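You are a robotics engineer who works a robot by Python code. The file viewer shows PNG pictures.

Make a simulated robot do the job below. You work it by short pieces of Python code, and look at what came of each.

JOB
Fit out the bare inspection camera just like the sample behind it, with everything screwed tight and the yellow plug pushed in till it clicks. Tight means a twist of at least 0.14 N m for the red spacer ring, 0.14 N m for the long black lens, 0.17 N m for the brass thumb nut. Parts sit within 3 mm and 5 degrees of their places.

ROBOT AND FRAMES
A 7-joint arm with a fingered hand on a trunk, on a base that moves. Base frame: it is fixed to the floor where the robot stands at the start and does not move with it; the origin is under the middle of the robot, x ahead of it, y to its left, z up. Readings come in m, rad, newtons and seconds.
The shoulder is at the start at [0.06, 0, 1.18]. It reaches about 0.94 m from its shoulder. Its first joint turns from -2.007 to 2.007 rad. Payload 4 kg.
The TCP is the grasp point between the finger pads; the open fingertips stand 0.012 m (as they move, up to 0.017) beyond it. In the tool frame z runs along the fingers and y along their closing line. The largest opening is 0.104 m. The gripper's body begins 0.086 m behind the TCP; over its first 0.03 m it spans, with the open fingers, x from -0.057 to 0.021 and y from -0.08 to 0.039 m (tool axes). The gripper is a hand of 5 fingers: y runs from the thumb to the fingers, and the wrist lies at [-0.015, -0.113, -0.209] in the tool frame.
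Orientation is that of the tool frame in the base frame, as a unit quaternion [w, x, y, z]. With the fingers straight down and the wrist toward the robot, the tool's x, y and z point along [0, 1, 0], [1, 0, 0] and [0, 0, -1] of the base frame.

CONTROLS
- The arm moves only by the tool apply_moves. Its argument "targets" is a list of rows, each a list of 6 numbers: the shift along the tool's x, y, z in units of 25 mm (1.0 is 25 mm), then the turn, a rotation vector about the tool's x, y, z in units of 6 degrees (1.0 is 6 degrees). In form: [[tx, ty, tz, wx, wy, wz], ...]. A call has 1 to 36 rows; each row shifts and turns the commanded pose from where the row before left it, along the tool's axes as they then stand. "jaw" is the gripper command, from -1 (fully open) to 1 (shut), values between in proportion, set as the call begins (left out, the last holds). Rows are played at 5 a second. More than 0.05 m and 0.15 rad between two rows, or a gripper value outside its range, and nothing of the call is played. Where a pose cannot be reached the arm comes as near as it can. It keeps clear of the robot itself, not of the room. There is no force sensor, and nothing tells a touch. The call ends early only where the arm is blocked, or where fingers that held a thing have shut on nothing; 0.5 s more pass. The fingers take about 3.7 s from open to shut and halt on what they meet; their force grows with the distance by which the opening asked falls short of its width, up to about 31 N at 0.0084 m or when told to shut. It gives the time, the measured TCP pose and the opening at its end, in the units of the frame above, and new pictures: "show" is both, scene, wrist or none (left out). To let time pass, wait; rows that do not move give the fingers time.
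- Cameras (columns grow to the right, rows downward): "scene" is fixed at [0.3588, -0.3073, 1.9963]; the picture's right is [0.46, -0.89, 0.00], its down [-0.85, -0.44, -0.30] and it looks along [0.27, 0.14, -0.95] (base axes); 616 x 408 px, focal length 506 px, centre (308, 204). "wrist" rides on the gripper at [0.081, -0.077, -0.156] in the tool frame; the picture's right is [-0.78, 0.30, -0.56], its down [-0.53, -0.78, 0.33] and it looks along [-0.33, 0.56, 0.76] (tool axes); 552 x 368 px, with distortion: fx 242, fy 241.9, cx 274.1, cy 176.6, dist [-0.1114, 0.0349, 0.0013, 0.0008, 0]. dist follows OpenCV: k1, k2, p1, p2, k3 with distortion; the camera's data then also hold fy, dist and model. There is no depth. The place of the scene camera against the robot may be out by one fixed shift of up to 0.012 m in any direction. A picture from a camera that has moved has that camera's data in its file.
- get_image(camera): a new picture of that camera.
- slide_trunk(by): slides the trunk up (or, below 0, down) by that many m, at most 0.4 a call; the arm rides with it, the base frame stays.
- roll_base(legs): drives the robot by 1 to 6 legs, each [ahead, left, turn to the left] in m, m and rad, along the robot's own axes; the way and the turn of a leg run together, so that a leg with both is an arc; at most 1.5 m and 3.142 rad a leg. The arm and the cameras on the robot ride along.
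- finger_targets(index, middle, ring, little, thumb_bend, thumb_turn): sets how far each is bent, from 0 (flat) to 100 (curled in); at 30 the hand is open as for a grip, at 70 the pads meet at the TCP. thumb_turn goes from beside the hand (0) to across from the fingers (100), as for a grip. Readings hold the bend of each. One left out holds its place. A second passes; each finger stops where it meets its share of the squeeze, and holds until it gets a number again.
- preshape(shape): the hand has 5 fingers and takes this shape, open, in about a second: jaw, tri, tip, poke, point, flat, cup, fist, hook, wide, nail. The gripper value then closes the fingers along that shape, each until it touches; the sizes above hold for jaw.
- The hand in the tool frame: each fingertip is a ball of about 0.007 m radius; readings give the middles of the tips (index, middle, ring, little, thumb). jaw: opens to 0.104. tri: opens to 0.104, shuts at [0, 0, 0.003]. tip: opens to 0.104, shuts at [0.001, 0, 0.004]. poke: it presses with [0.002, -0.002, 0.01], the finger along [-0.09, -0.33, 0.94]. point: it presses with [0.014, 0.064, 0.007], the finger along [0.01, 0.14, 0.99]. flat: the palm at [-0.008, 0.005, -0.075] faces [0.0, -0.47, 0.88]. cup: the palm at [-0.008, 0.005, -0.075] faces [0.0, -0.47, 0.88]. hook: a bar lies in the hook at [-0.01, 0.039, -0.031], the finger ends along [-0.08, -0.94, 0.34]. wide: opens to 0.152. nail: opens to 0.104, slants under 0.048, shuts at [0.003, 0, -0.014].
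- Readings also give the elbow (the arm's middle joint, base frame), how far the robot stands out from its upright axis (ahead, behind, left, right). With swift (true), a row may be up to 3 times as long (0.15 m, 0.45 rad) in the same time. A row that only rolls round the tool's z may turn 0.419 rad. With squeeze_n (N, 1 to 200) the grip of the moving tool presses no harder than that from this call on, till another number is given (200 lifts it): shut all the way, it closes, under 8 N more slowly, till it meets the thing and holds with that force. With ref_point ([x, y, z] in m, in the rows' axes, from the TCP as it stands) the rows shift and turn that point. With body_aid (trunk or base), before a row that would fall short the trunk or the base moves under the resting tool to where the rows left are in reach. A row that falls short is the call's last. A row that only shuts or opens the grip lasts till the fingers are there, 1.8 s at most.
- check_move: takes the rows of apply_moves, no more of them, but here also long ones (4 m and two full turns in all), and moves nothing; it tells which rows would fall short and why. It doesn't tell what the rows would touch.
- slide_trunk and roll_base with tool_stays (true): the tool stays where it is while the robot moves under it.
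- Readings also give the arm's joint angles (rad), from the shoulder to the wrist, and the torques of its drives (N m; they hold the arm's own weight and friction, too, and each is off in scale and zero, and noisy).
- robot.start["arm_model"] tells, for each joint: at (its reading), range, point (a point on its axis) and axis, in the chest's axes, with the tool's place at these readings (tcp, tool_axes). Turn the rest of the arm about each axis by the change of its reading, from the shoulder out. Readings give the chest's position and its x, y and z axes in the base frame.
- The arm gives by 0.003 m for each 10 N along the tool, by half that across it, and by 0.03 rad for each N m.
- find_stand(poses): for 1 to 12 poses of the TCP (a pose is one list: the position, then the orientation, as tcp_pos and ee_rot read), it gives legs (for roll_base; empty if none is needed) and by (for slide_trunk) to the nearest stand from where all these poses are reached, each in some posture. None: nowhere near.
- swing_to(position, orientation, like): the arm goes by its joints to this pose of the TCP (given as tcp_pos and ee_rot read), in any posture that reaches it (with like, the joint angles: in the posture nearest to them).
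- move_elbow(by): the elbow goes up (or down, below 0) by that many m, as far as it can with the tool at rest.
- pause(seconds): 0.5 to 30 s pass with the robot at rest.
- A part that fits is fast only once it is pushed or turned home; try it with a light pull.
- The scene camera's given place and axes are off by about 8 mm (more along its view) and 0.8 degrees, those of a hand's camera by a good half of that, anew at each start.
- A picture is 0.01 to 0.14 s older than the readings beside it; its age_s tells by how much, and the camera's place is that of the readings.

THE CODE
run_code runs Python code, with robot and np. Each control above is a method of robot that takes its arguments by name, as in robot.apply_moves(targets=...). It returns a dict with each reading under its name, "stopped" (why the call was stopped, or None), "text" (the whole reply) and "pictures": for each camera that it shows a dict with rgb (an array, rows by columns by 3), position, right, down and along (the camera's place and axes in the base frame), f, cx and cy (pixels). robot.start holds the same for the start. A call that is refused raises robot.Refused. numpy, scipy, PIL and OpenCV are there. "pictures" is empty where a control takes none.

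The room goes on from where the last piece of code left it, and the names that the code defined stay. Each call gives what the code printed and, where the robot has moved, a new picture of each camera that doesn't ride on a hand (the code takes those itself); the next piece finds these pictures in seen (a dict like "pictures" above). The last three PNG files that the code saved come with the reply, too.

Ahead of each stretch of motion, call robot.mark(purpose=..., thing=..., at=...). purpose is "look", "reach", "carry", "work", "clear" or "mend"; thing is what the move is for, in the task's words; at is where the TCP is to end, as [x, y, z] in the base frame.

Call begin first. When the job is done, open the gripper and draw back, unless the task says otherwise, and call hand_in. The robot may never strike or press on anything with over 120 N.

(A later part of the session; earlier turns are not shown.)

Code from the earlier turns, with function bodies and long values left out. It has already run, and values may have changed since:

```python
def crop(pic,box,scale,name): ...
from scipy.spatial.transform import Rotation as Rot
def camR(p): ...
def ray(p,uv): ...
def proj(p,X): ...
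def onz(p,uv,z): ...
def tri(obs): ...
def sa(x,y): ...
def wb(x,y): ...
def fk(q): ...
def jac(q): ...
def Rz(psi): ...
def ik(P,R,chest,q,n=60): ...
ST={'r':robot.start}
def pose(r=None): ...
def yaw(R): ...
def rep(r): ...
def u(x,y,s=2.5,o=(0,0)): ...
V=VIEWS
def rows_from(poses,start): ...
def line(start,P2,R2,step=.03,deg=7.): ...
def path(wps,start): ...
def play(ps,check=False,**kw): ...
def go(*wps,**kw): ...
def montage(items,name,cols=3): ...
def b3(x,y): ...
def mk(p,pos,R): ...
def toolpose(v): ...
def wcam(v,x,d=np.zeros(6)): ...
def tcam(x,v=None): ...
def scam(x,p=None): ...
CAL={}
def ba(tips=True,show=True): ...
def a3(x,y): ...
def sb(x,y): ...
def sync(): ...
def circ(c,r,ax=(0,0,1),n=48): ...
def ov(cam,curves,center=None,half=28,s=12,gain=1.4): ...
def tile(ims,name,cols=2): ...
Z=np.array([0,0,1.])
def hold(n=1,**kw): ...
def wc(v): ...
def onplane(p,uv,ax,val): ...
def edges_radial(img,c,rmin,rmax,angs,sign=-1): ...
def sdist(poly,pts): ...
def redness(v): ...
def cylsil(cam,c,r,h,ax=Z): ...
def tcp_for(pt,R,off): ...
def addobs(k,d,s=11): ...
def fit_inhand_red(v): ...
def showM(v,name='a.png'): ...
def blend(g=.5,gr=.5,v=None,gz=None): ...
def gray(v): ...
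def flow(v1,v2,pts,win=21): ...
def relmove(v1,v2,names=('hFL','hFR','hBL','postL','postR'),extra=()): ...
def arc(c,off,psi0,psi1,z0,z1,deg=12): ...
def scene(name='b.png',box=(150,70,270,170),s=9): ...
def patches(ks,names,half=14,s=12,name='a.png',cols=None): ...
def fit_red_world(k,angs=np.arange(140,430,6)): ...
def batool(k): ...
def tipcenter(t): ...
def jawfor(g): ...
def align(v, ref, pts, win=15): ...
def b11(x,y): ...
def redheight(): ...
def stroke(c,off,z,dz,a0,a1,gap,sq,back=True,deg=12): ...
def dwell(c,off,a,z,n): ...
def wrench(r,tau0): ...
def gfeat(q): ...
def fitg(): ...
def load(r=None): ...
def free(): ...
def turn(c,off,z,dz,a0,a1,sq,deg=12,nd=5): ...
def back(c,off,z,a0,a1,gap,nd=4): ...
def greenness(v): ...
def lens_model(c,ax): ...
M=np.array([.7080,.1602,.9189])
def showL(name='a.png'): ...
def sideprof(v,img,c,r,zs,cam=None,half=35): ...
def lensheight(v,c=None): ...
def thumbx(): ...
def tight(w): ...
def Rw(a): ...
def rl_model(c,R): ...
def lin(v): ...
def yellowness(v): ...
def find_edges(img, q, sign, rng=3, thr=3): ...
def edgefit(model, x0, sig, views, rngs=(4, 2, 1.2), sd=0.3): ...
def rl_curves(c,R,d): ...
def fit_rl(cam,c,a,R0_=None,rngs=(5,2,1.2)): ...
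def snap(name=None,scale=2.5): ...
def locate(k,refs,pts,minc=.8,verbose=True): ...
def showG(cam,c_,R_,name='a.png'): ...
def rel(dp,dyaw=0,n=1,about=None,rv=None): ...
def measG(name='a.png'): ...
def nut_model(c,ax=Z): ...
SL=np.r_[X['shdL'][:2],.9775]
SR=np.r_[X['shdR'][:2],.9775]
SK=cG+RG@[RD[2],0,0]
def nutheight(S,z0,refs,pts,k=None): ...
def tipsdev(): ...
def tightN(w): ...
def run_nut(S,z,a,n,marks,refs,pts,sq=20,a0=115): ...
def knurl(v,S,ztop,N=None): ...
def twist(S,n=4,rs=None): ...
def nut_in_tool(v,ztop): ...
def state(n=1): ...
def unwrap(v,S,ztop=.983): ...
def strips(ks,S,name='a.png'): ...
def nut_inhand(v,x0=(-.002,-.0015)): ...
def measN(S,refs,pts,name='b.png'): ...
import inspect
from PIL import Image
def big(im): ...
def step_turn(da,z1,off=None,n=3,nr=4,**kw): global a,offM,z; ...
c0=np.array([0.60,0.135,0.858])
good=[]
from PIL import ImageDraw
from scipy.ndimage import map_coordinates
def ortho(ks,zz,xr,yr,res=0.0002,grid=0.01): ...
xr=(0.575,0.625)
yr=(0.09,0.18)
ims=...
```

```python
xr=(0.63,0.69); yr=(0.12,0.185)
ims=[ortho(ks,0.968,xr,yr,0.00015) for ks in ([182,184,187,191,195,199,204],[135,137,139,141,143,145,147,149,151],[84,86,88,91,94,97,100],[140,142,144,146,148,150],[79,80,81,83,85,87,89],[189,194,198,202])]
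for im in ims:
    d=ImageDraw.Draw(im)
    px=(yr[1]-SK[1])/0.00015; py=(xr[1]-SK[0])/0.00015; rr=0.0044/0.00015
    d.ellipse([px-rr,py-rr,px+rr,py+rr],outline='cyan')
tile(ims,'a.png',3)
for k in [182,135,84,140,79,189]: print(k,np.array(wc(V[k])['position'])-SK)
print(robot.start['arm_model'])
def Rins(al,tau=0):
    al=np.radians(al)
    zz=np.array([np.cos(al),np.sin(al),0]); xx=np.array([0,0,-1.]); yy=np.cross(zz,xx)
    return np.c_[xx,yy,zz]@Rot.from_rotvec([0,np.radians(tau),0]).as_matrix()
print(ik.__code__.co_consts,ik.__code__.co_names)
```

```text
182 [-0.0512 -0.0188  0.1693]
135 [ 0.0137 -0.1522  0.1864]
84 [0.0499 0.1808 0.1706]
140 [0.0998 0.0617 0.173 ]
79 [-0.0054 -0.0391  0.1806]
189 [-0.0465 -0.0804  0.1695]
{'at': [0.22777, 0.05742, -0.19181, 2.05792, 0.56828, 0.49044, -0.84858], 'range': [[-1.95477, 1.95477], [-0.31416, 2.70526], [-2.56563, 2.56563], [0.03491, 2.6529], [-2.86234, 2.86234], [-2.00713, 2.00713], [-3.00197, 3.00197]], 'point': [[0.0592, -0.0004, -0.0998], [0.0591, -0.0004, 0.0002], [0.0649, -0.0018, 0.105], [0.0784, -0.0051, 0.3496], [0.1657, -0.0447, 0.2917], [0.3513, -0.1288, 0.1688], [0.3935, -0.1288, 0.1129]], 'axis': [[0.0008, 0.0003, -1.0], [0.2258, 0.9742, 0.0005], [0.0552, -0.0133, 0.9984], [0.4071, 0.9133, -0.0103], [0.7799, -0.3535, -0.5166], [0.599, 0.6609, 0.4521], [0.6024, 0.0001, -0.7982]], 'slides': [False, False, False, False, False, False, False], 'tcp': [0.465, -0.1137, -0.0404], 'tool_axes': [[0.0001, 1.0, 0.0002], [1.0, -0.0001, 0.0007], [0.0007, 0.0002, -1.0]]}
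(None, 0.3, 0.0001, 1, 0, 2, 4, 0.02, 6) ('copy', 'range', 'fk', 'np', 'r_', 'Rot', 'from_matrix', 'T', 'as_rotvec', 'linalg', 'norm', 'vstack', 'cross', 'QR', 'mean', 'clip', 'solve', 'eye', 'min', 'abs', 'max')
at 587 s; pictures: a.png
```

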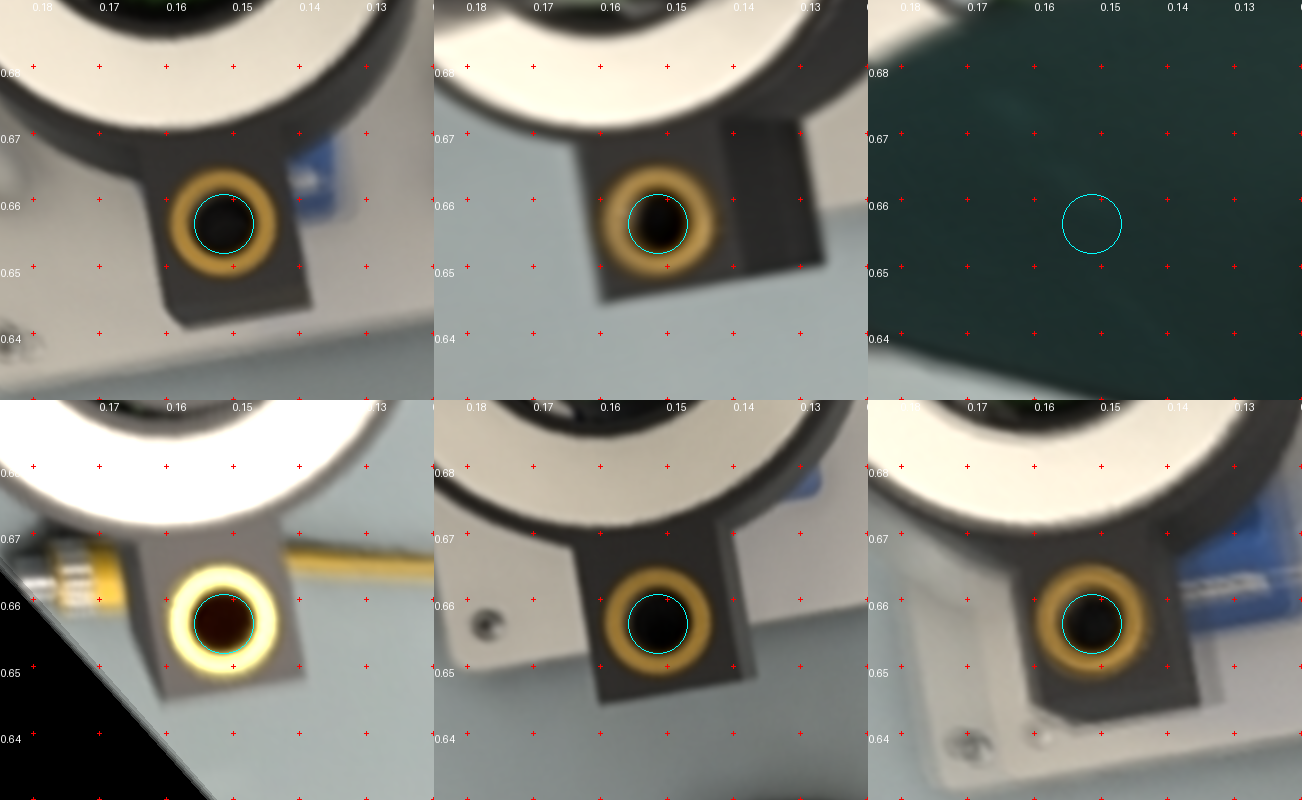

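```python
PG=np.array([0.6045,0.138,0.857])   # plug axis point under the thumb
Rp=Rz(3.5)@Rot.from_rotvec([np.radians(-5),0,0]).as_matrix()
print(Rp[:,2], 'fingers lean forward if x>0')
Ppick=PG-Rp@np.array([0,0,0.0035])
print(Ppick)
r=ST['r']; q0=np.array(r['joint angles']); ch=np.array(r['chest position'])
out=ik(Ppick,Rp,ch,q0); print(out)
for al in (-45,-30,-15,0,15,30):
    Ri=Rins(al)
    Pi=SK+np.array([0,0,0.017])-Ri@np.array([0,0,0.003])
    ps=[(np.array([0.72,0.10,1.0]),Rz(10)),(np.array([0.58,0.135,1.0]),Rp),(Ppick,Rp),(np.array([0.585,0.13,0.95]),Rp),(Pi+[-0.03,0,0.03],Ri),(Pi+[0,0,0.02],Ri),(Pi,Ri)]
    rows=rows_from(ps,ST['cmd']) if len(inspect.signature(rows_from).parameters)>1 else rows_from(ps)
    try:
        print(al,robot.check_move(targets=rows)['text'])
    except Exception as e: print(al,'ERR',e)
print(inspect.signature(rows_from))
```

```text
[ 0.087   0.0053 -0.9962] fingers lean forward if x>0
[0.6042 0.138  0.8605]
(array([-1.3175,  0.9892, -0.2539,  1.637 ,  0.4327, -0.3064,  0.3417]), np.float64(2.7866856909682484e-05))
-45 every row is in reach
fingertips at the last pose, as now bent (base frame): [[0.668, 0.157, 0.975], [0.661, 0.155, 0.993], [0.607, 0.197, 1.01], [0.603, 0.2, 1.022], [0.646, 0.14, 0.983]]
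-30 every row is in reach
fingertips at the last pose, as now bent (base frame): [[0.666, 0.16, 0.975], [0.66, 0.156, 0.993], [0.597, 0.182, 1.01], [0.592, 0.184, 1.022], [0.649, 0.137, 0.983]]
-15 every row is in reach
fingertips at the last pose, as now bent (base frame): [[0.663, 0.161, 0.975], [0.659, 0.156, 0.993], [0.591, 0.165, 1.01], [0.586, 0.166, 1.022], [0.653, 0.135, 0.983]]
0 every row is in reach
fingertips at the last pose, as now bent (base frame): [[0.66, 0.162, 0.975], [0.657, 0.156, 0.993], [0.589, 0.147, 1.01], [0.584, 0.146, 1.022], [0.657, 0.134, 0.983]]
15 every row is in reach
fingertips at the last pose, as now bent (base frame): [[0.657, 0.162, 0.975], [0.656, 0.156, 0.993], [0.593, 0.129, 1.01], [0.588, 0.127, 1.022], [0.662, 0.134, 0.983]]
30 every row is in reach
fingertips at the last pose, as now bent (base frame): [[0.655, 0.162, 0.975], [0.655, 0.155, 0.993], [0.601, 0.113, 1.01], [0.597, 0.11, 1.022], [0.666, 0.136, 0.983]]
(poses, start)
at 587 s; pictures: scene
```

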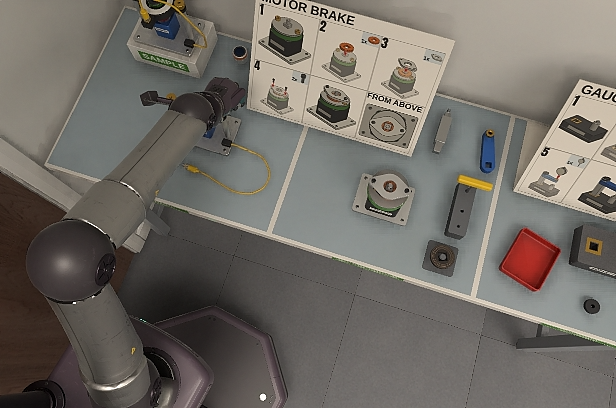

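```python
from scipy.interpolate import CubicSpline,PchipInterpolator
from scipy.spatial.transform import Slerp
def smooth(wps,n,ease=True):
    wps=[ST['cmd']]+list(wps)
    Ps=np.array([w[0] for w in wps],float); Rs=Rot.from_matrix(np.array([w[1] for w in wps]))
    d=np.maximum(np.linalg.norm(np.diff(Ps,axis=0),axis=1),(Rs[:-1].inv()*Rs[1:]).magnitude()*0.2)
    s=np.r_[0,np.cumsum(d)]; s/=s[-1]
    t=np.arange(1,n+1)/n
    if ease: t=0.5*t+0.5*(3*t**2-2*t**3)
    t=np.clip(t,0,1)
    return list(zip(PchipInterpolator(s,Ps)(t),Slerp(s,Rs)(t).as_matrix()))
robot.mark(purpose="clear",thing="brass thumb nut",at=[0.718,0.103,1.0])
P_,R__=ST['cmd']
r=play([ST['cmd']]*3+[(P_+[0,0,0.004],R__),(P_+[0,0,0.011],R__),(P_+[-0.001,0,0.02],R__)],jaw=jawfor(.028),squeeze_n=200)
snap(); print('knurl',knurl(V[-1],SR,0.983,24))
Ppre=Ppick+np.array([-0.006,0,0.028])
robot.mark(purpose="reach",thing="yellow plug",at=list(map(float,Ppick)))
ps=smooth([(np.array([0.66,0.104,1.0]),Rz(8)),(np.array([0.592,0.122,0.955]),Rp),(Ppre,Rp)],12)
r=play(ps)
snap('w.png',2)
```

```text
t 589.8 stop None P [0.7202 0.1038 1.0017] psi 12.1 z [ 0.001  0.002 -1.   ] gap 0.0311 bend [59.0, 59.0, 95.0, 96.0, 57.0, 100.0] 
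   q [-0.37, 0.463, -0.164, 1.595, 0.119, 0.445, -0.049] tau [-0.84, -15.08, -1.21, -8.68, -0.05, -0.79, 0.15] elb [0.3055, 0.008, 1.3736]
   rows 6 err mm [1.7 0.7 1.5] deg [ 0.09 -0.07  0.09]
view 208
knurl (9.5, 381)
t 592.7 stop None P [0.599  0.1378 0.889 ] psi 3.3 z [ 0.086  0.001 -0.996] gap 0.0311 bend [59.0, 59.0, 95.0, 96.0, 57.0, 100.0] 
   q [-1.1, 0.56, -0.721, 2.093, -0.243, -0.056, 0.775] tau [-0.73, -11.72, -3.44, -5.43, 0.11, -0.7, 0.16] elb [0.2441, 0.1169, 1.356]
   rows 12 err mm [ 0.8 -0.2  0.5] deg [-0.23  0.05 -0.19]
view 209
at 593 s; pictures: scene, w.png
```

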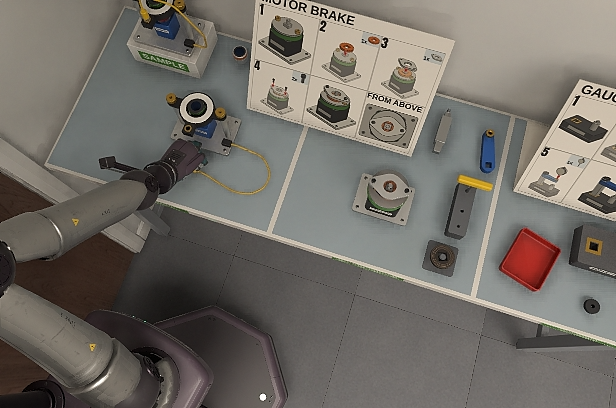

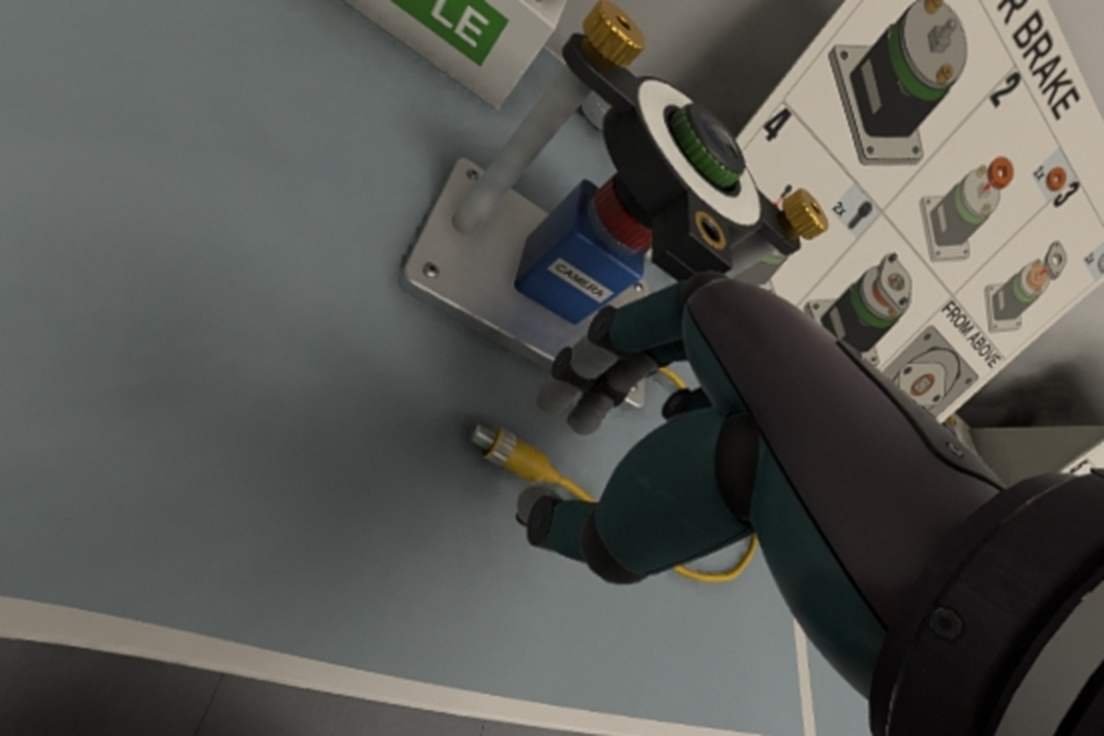

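```python
def plugcurves(F,u_,cam,L=0.0285,rb=0.007,lp=0.008,rp=0.0038):
    u_=u_/np.linalg.norm(u_)
    d=F-np.array(cam['position']); n_=np.cross(u_,d); n_/=np.linalg.norm(n_)
    cs=[circ(F,rb,u_),circ(F-u_*L,rb,u_),circ(F+u_*lp,rp,u_),circ(F,rp,u_),circ(F-u_*0.009,rb,u_)]
    for s in (1,-1):
        cs.append(np.array([F+s*n_*rb,F-u_*L+s*n_*rb])); cs.append(np.array([F+s*n_*rp,F+u_*lp+s*n_*rp]))
    return cs
F0=np.array([0.6034,0.155,0.857]); u0=np.array([-0.06,1,0])
ims=[]
for k in (209,9,41,13,135,84):
    c=wc(V[k]); ims.append(ov(c,plugcurves(F0,u0,c),half=24,s=9))
tile(ims,'a.png',3)
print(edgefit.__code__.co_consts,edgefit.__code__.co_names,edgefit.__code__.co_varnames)
import dis
f=[c for c in knurl.__code__.co_consts if hasattr(c,'co_code')][0]; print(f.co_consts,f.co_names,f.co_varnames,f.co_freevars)
```

```text
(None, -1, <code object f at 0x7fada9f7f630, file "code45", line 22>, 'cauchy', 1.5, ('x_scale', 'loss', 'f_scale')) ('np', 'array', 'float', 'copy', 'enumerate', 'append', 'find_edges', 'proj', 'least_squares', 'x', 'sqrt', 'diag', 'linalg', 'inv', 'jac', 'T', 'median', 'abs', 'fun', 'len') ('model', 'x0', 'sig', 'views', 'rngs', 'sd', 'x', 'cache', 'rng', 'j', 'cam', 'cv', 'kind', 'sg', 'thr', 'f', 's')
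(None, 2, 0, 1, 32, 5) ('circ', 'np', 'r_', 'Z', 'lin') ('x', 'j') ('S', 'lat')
at 593 s; pictures: a.png
```

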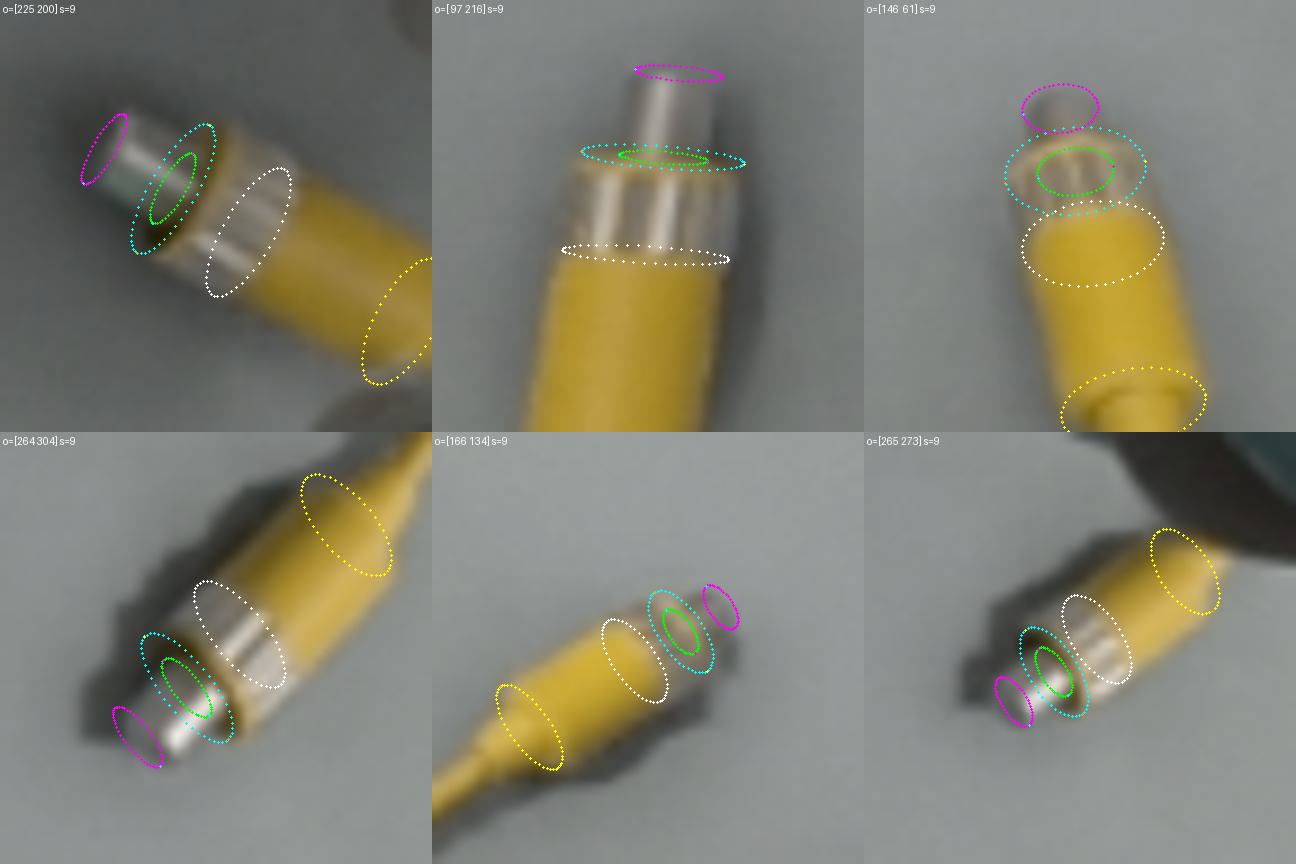

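```python
Ppick=np.array([0.6042,0.1376,0.8607])
ps=[(Ppick+np.array([-0.002,0,0.019]),Rp),(Ppick+np.array([0,0,0.011]),Rp),(Ppick+np.array([0,0,0.006]),Rp),(Ppick+np.array([0,0,0.003]),Rp),(Ppick+np.array([0,0,0.001]),Rp),(Ppick,Rp)]
r=play(ps,jaw=jawfor(.024))
print(r['fingertips']); print(load())
snap()
c=wc(V[-1])
P_,R__=pose()
print('plug in tool',R__.T@(F0-P_),R__.T@(F0-u0*0.0285-P_))
tile([ov(c,plugcurves(F0,u0,c),half=50,s=9)],'a.png',1)
```

```text
t 594.1 stop None P [0.6055 0.1372 0.8647] psi 3.3 z [ 0.085  0.002 -0.996] gap 0.0247 bend [60.0, 61.0, 95.0, 96.0, 60.0, 100.0] 
   q [-1.054, 0.639, -0.682, 2.075, -0.227, -0.117, 0.787] tau [0.07, -11.28, -2.64, -4.6, -0.06, -0.23, 0.06] elb [0.2641, 0.1316, 1.3419]
   rows 6 err mm [ 1.3 -0.4  4. ] deg [-0.15  0.13 -0.18]
[[0.0092, 0.0202, 0.0042], [-0.0092, 0.0187, 0.005], [-0.0249, -0.0073, -0.0548], [-0.0376, -0.0082, -0.0603], [0.0003, -0.0206, 0.0029]]
   hand exerts F [-16.6   3.   33.8] Mz -0.02
[-16.5962   3.033   33.7544   0.0085   0.0134  -0.0179]
view 210
plug in tool [ 0.0179 -0.0017  0.0075] [-0.0106 -0.0017  0.0076]
at 594 s; pictures: scene, a.png
```

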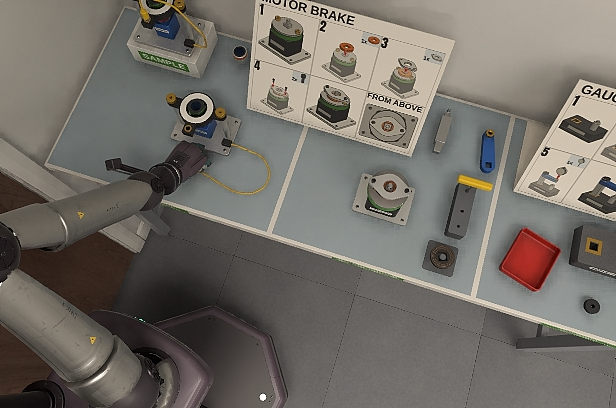

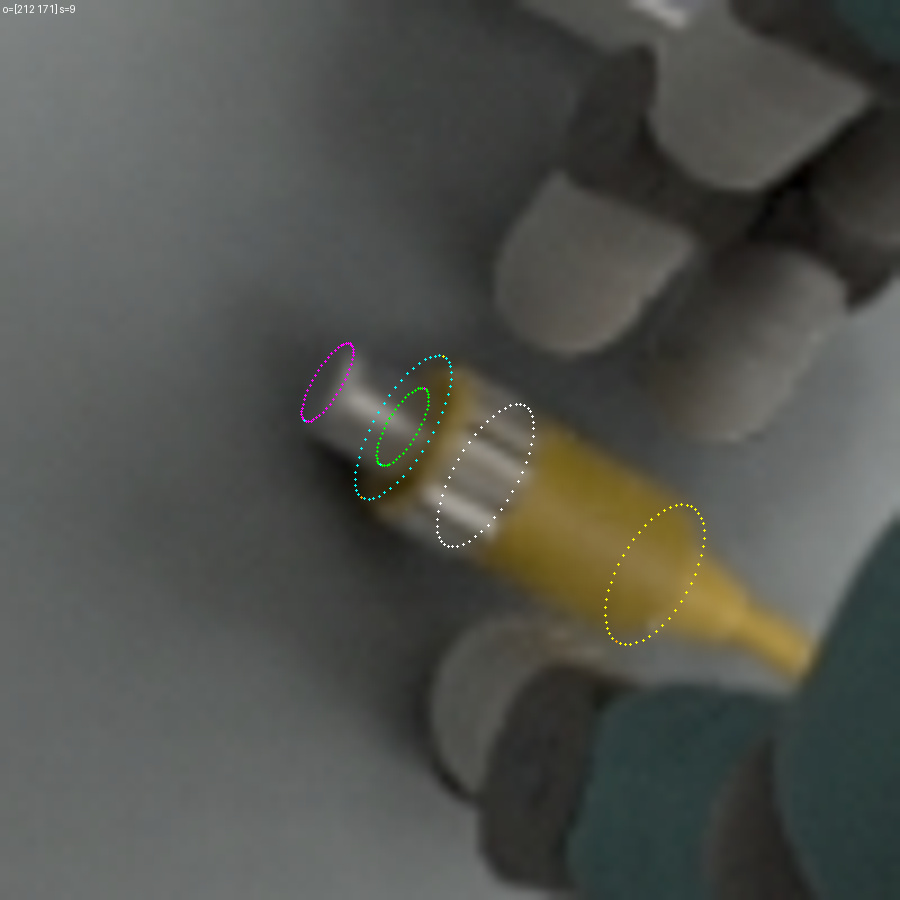

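```python
Rp=Rz(3.5)@Rot.from_rotvec([np.radians(-2),0,0]).as_matrix()
Ppick=np.array([0.6036,0.1380,0.8618])
P0_,R0_=ST['cmd']
ps=smooth([(Ppick,Rp)],2)+[(Ppick,Rp)]*4
r=play(ps,jaw=1,squeeze_n=12)
print(r['fingertips'])
snap()
c=wc(V[-1])
P_,R__=pose()
print('plug in tool',R__.T@(F0-P_),R__.T@(F0-u0*0.0285-P_))
tile([ov(c,plugcurves(F0,u0,c),half=50,s=9)],'a.png',1)
Image.fromarray(V[-1]['rgb']).resize((1104,736),Image.LANCZOS).save('w.png')
```

```text
t 595.9 stop None P [0.6052 0.1376 0.863 ] psi 3.3 z [ 0.032  0.002 -0.999] gap 0.0068 bend [68.0, 69.0, 99.0, 100.0, 65.0, 100.0] 
   q [-0.96, 0.604, -0.588, 2.046, -0.267, -0.044, 0.775] tau [-1.08, -11.78, -2.73, -4.52, 0.06, -0.4, 0.12] elb [0.2727, 0.1118, 1.3474]
   rows 6 err mm [ 1.6 -0.4  1.2] deg [ 0.02  0.14 -0.18]
[[0.0097, 0.0078, 0.0038], [-0.0078, 0.0085, 0.0034], [-0.0257, -0.0069, -0.0623], [-0.0362, -0.0078, -0.0678], [0.0007, -0.0155, 0.003]]
view 211
plug in tool [ 0.0175 -0.001   0.006 ] [-0.0111 -0.0009  0.006 ]
at 596 s; pictures: scene, a.png, w.png
```

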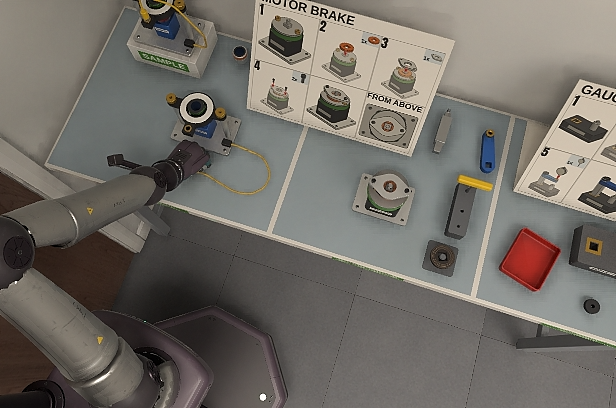

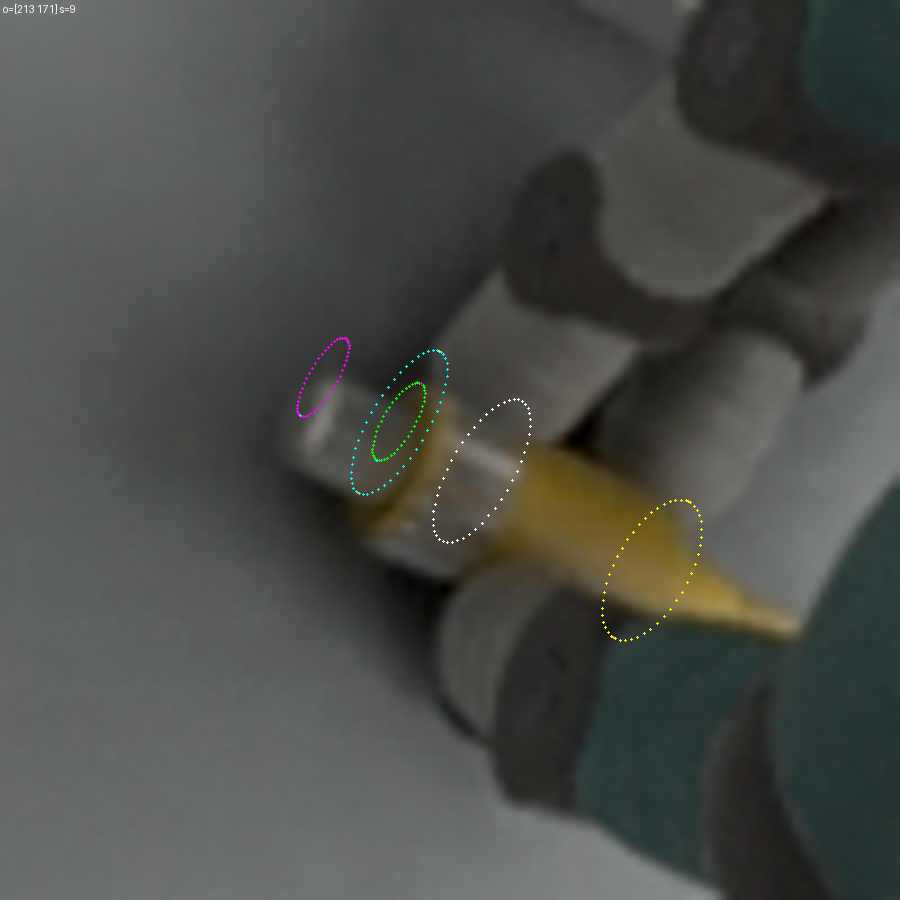

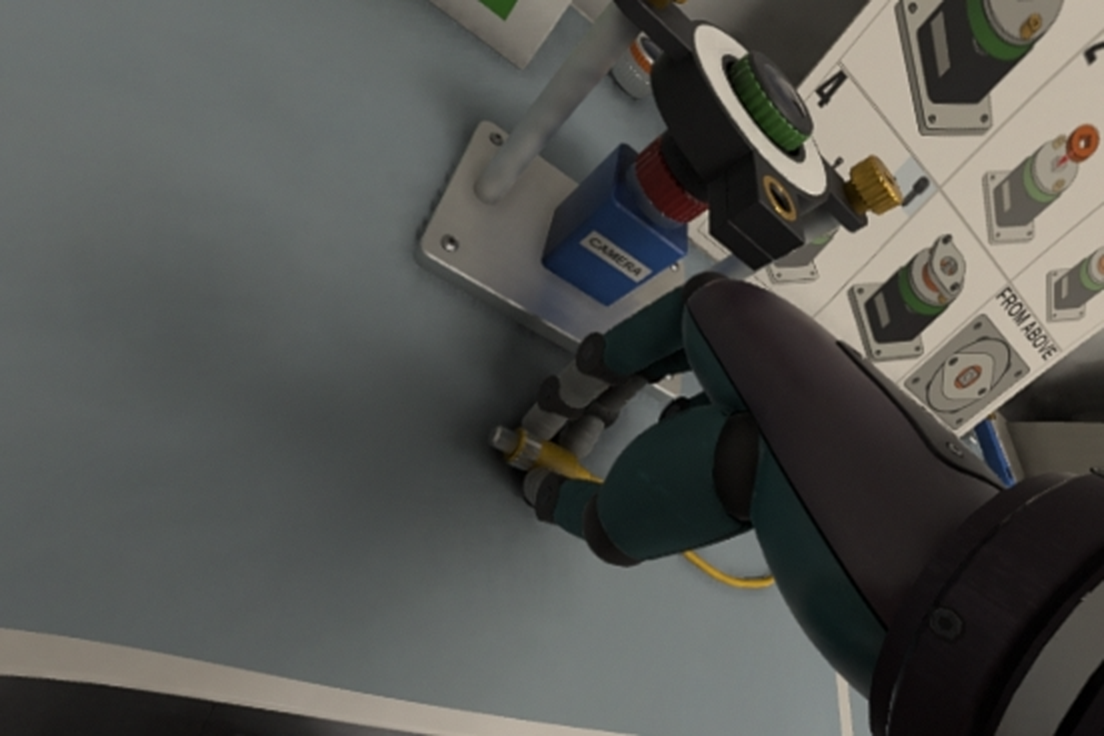

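```python
robot.mark(purpose="carry",thing="yellow plug",at=[0.652,0.155,1.005])
ps=[(Ppick+np.array(d),Rp) for d in ([0,0,0.004],[-0.002,0,0.011],[-0.006,0,0.021],[-0.012,0,0.034],[-0.018,0,0.05])]
r=play(ps)
print(r['fingertips'])
snap()
def avgsnap(n=6):
    ims=[V[-1]['rgb'].astype(float)]+[robot.get_image(camera='wrist')['pictures']['wrist']['rgb'].astype(float) for _ in range(n-1)]
    V[-1]['rgb']=np.clip(np.mean(ims[1:],0)+0.5,0,255).astype(np.uint8)
avgsnap()
ct=tcam(CAL['x'],V[-1])
Ft=np.array([0.0175,-0.004,0.006]); ut=np.array([1,-0.08,0])
tile([ov(ct,plugcurves(Ft,ut,ct),half=50,s=9)],'a.png',1)
```

```text
t 597.5 stop None P [0.5862 0.1375 0.914 ] psi 3.4 z [ 0.034  0.001 -0.999] gap 0.0069 bend [68.0, 69.0, 100.0, 100.0, 65.0, 100.0] 
   q [-1.07, 0.438, -0.67, 2.084, -0.284, 0.087, 0.749] tau [0.36, -11.04, -2.67, -5.83, -0.11, -0.57, 0.1] elb [0.2281, 0.0772, 1.3795]
   rows 5 err mm [ 0.6 -0.5  2.2] deg [-0.06  0.05 -0.1 ]
[[0.0097, 0.0078, 0.0038], [-0.0078, 0.0085, 0.0034], [-0.0245, -0.0051, -0.0644], [-0.0369, -0.0051, -0.0698], [0.0007, -0.0155, 0.003]]
view 212
at 597 s; pictures: scene, a.png
```

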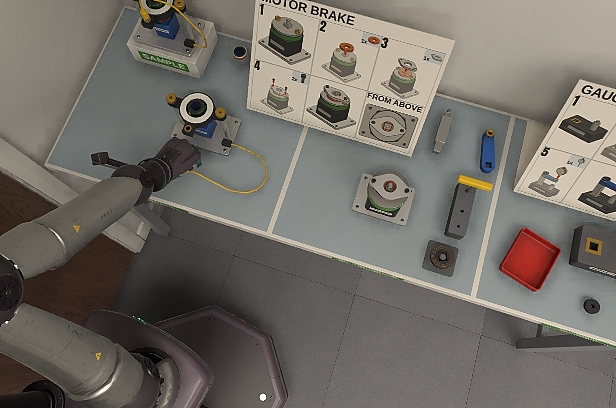

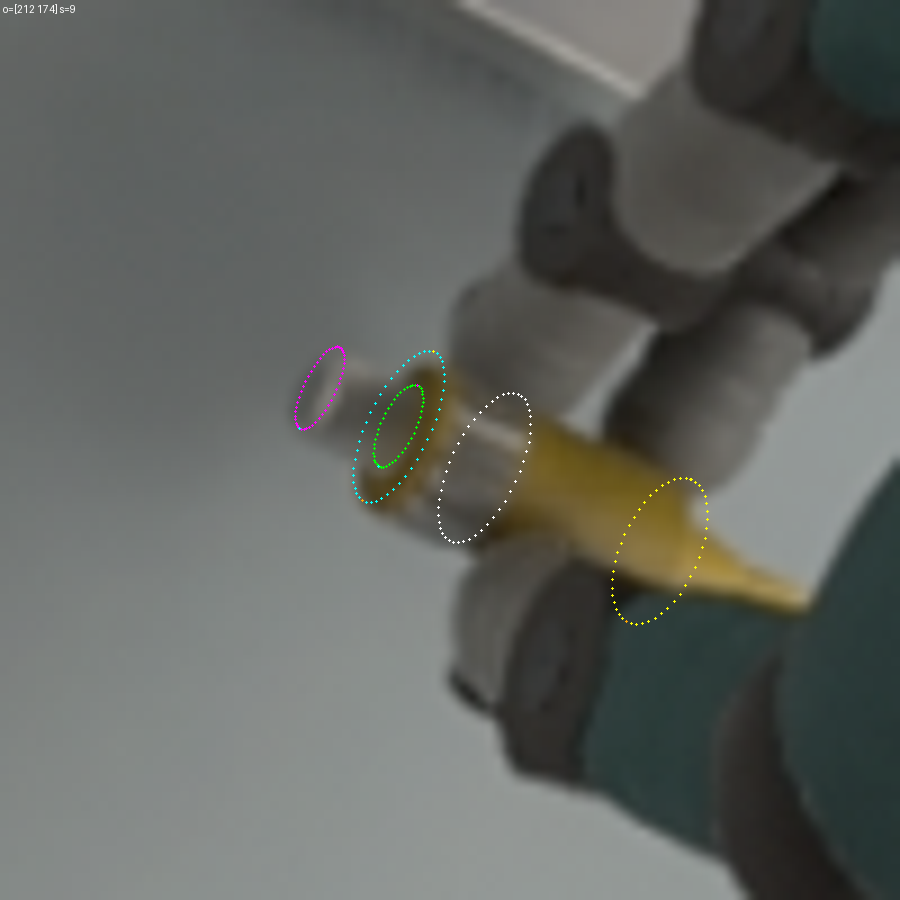

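```python
def insert_pose(al,Ft,ut,h,dxy=(0,0)):
    # tool pose that puts the plug's front face h above the socket, axis straight down
    R0i=Rins(al); w=R0i@(ut/np.linalg.norm(ut))
    ax=np.cross(w,-Z); Rc=Rot.from_rotvec(ax/np.linalg.norm(ax)*np.arcsin(np.linalg.norm(ax))).as_matrix()
    Ri=Rc@R0i
    return SK+np.array([dxy[0],dxy[1],h])-Ri@Ft,Ri
Ft=np.array([0.0172,-0.004,0.0058]); ut=np.array([1,-0.07,0])
Pi,Ri=insert_pose(-15,Ft,ut,0.008+0.010)
sl=Slerp([0,1],Rot.from_matrix([Rp,Ri]))
ps=smooth([(np.array([0.59,0.142,0.985]),sl(0.5).as_matrix()),(np.array([0.625,0.152,1.015]),sl(0.92).as_matrix()),(Pi+[0,0,0.003],Ri)],22)+[(Pi+[0,0,0.001],Ri),(Pi,Ri)]
# clearance of the pin and the camera along the way
for P_,R__ in ps[::3]: print(np.round(P_,3),'pin',np.round(P_+R__@(Ft+[0.008,0,0]),3),'cam',np.round(P_+R__@[0.081,-0.077,-0.156],3),'kn',np.round(P_+R__@[0.02,0.04,-0.07],3))
t=robot.check_move(targets=rows_from(ps,ST['cmd']))['text']; print(t)
if t.startswith('every row'):
    r=play(ps)
    print(r['fingertips'])
    snap(); avgsnap()
    Image.fromarray(V[-1]['rgb']).resize((1104,736),Image.LANCZOS).save('w.png')
    c=wc(V[-1]); P_,R__=pose()
    tile([ov(c,plugcurves(P_+R__@Ft,R__@ut,c)[:5]+[circ(SK,0.0044)],half=50,s=9)],'a.png',1)
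```

```text
[0.586 0.138 0.917] pin [0.58  0.163 0.91 ] cam [0.493 0.217 1.065] kn [0.619 0.163 0.988]
[0.586 0.138 0.936] pin [0.579 0.161 0.925] cam [0.469 0.225 1.061] kn [0.608 0.176 1.006]
[0.587 0.14  0.958] pin [0.579 0.159 0.943] cam [0.442 0.229 1.047] kn [0.593 0.191 1.023]
[0.589 0.141 0.979] pin [0.582 0.156 0.959] cam [0.42  0.221 1.023] kn [0.577 0.205 1.031]
[0.594 0.144 0.996] pin [0.589 0.153 0.972] cam [0.411 0.201 0.993] kn [0.563 0.213 1.03 ]
[0.606 0.147 1.01 ] pin [0.605 0.151 0.984] cam [0.421 0.174 0.967] kn [0.562 0.216 1.023]
[0.623 0.152 1.015] pin [0.625 0.151 0.989] cam [0.445 0.147 0.944] kn [0.57  0.215 1.01 ]
[0.652 0.156 1.007] pin [0.657 0.152 0.981] cam [0.482 0.127 0.92 ] kn [0.595 0.214 0.989]
every row is in reach
fingertips at the last pose, as now bent (base frame): [[0.66, 0.163, 0.994], [0.659, 0.163, 1.012], [0.589, 0.166, 1.028], [0.584, 0.166, 1.04], [0.653, 0.14, 1.002]]
t 604.3 stop None P [0.6546 0.157  1.0031] psi 74.6 z [ 0.964 -0.265 -0.001] gap 0.0069 bend [68.0, 69.0, 100.0, 100.0, 65.0, 100.0] 
   q [-1.375, 0.953, -0.976, 2.241, 0.262, -1.183, -0.859] tau [0.07, -12.67, -5.33, -3.32, 0.86, -1.17, 0.2] elb [0.2139, 0.2306, 1.2638]
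   rows 24 err mm [ 3.   1.4 -0.4] deg [ 0.01  0.05 -0.38]
[[0.0097, 0.0078, 0.0038], [-0.0078, 0.0085, 0.0034], [-0.0245, -0.0038, -0.0652], [-0.0369, -0.0051, -0.0698], [0.0011, -0.0156, 0.0027]]
view 213
at 604 s; pictures: scene, w.png, a.png
```

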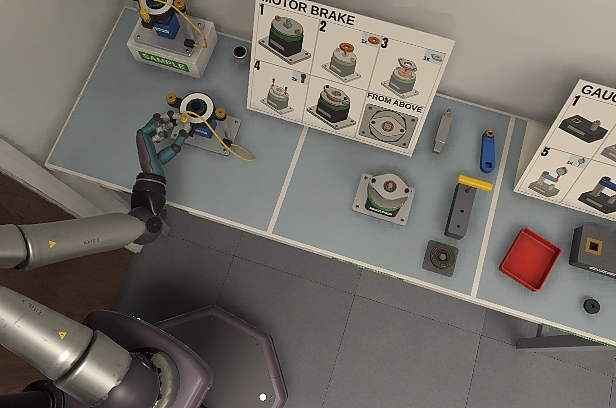

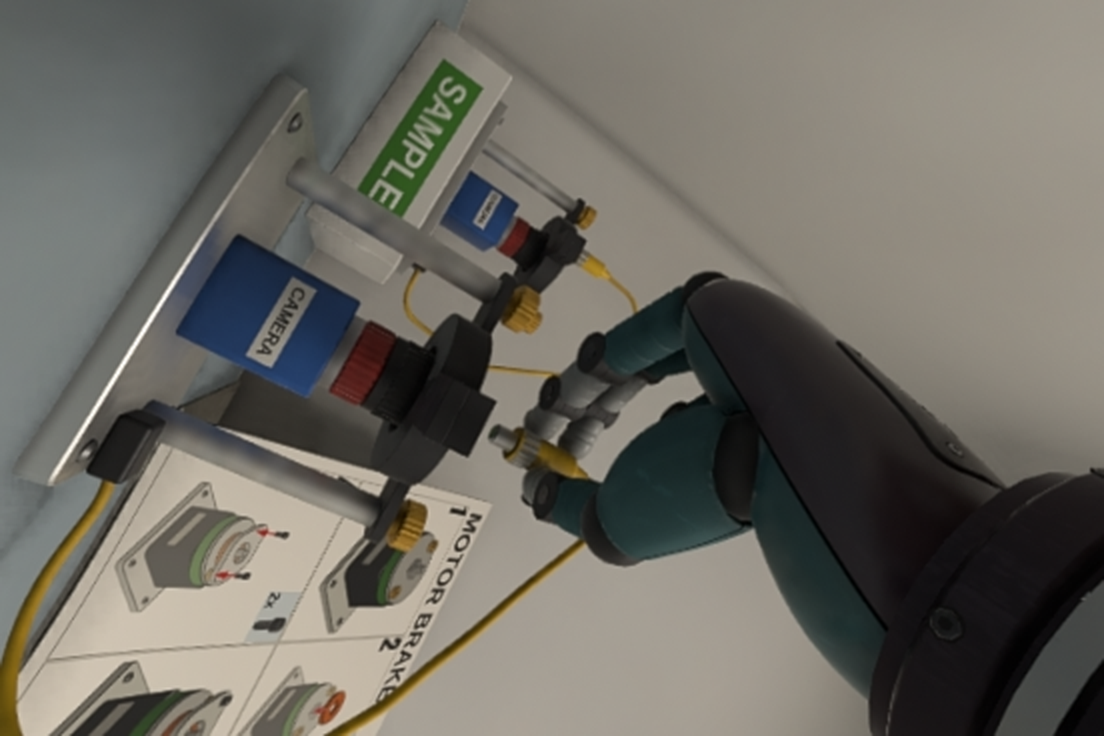

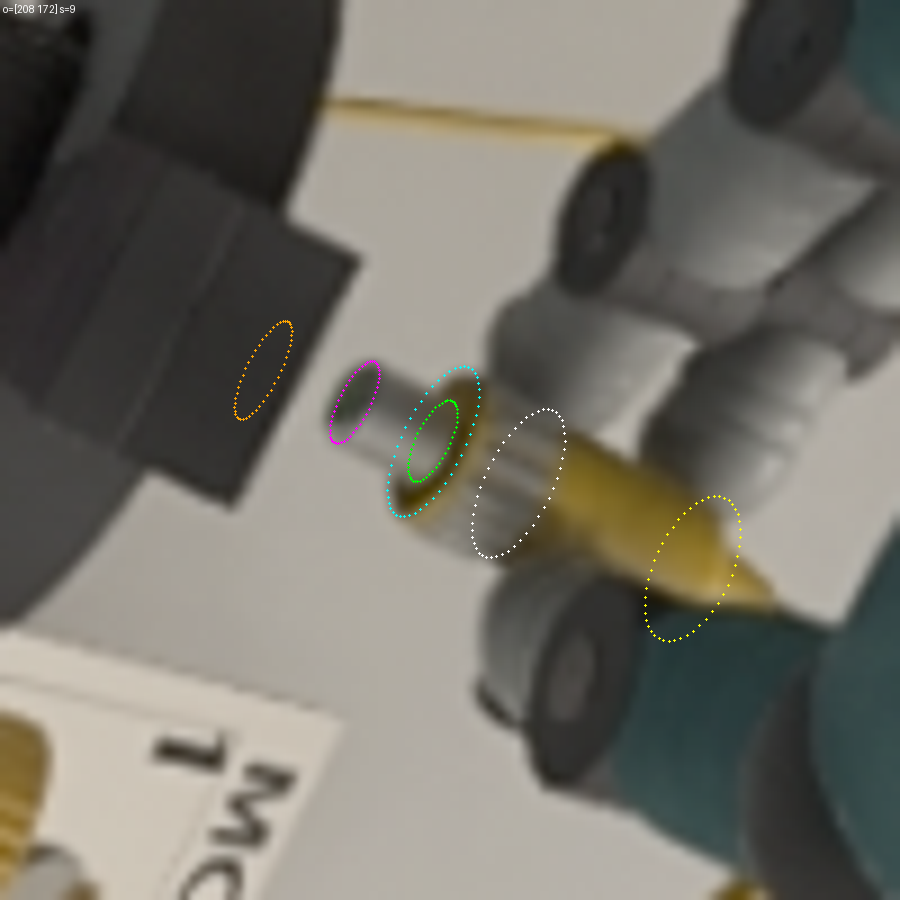

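```python
c=wc(V[-1]); P_,R__=pose()
ad=(M[:2]-SK[:2]); ad=np.r_[ad/np.linalg.norm(ad),0]; al_=np.cross(Z,ad)
print(ad)
cL=np.array([0.6443,0.1602,0.968]); cR=np.array([0.648,0.1388,0.968])
print((cL-SK)@ad,(cL-SK)@al_,(cR-SK)@ad,(cR-SK)@al_)
def seg(a_,b_,n=25): return np.linspace(a_,b_,n)
cL=SK-0.0102*ad+0.011*al_; cR=SK-0.0102*ad-0.011*al_
armc=[np.vstack([seg(cL,cR),seg(cL,cL-0.016*Z),seg(cR,cR-0.016*Z),seg(cL-0.016*Z,cR-0.016*Z)])]
ims=[ov(c,armc+plugcurves(P_+R__@Ft,R__@ut,c)[:5],center=np.ravel(proj(c,SK+[0,0,0.012])),half=32,s=10),
     ov(c,[circ(np.r_[SL[:2],0.983],0.011),circ(np.r_[SL[:2],0.973],0.011)],half=16,s=20),
     ov(c,[circ(np.r_[SR[:2],0.983],0.011),circ(np.r_[SR[:2],0.973],0.011)],half=16,s=20)]
sc=dict(CAL['cams']['S'])
sc['rgb']=np.clip(np.mean([robot.get_image(camera='scene')['pictures']['scene']['rgb'].astype(float) for _ in range(6)],0),0,255).astype(np.uint8)
ims.append(ov(sc,[circ(SK,0.008)]+plugcurves(P_+R__@Ft,R__@ut,sc)[:3]+[circ(np.array([0.7078,0.1604,0.968]),0.037)],half=16,s=20))
tile(ims,'a.png',2)
Image.fromarray(sc['rgb'][90:160,150:230]).resize((1120,980),Image.BICUBIC).save('b.png')
```

```text
[0.9858 0.1679 0.    ]
-0.010487168700406023 0.010695127854461736 -0.010432718454804348 -0.011022308347142594
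at 604 s; pictures: a.png, b.png
```

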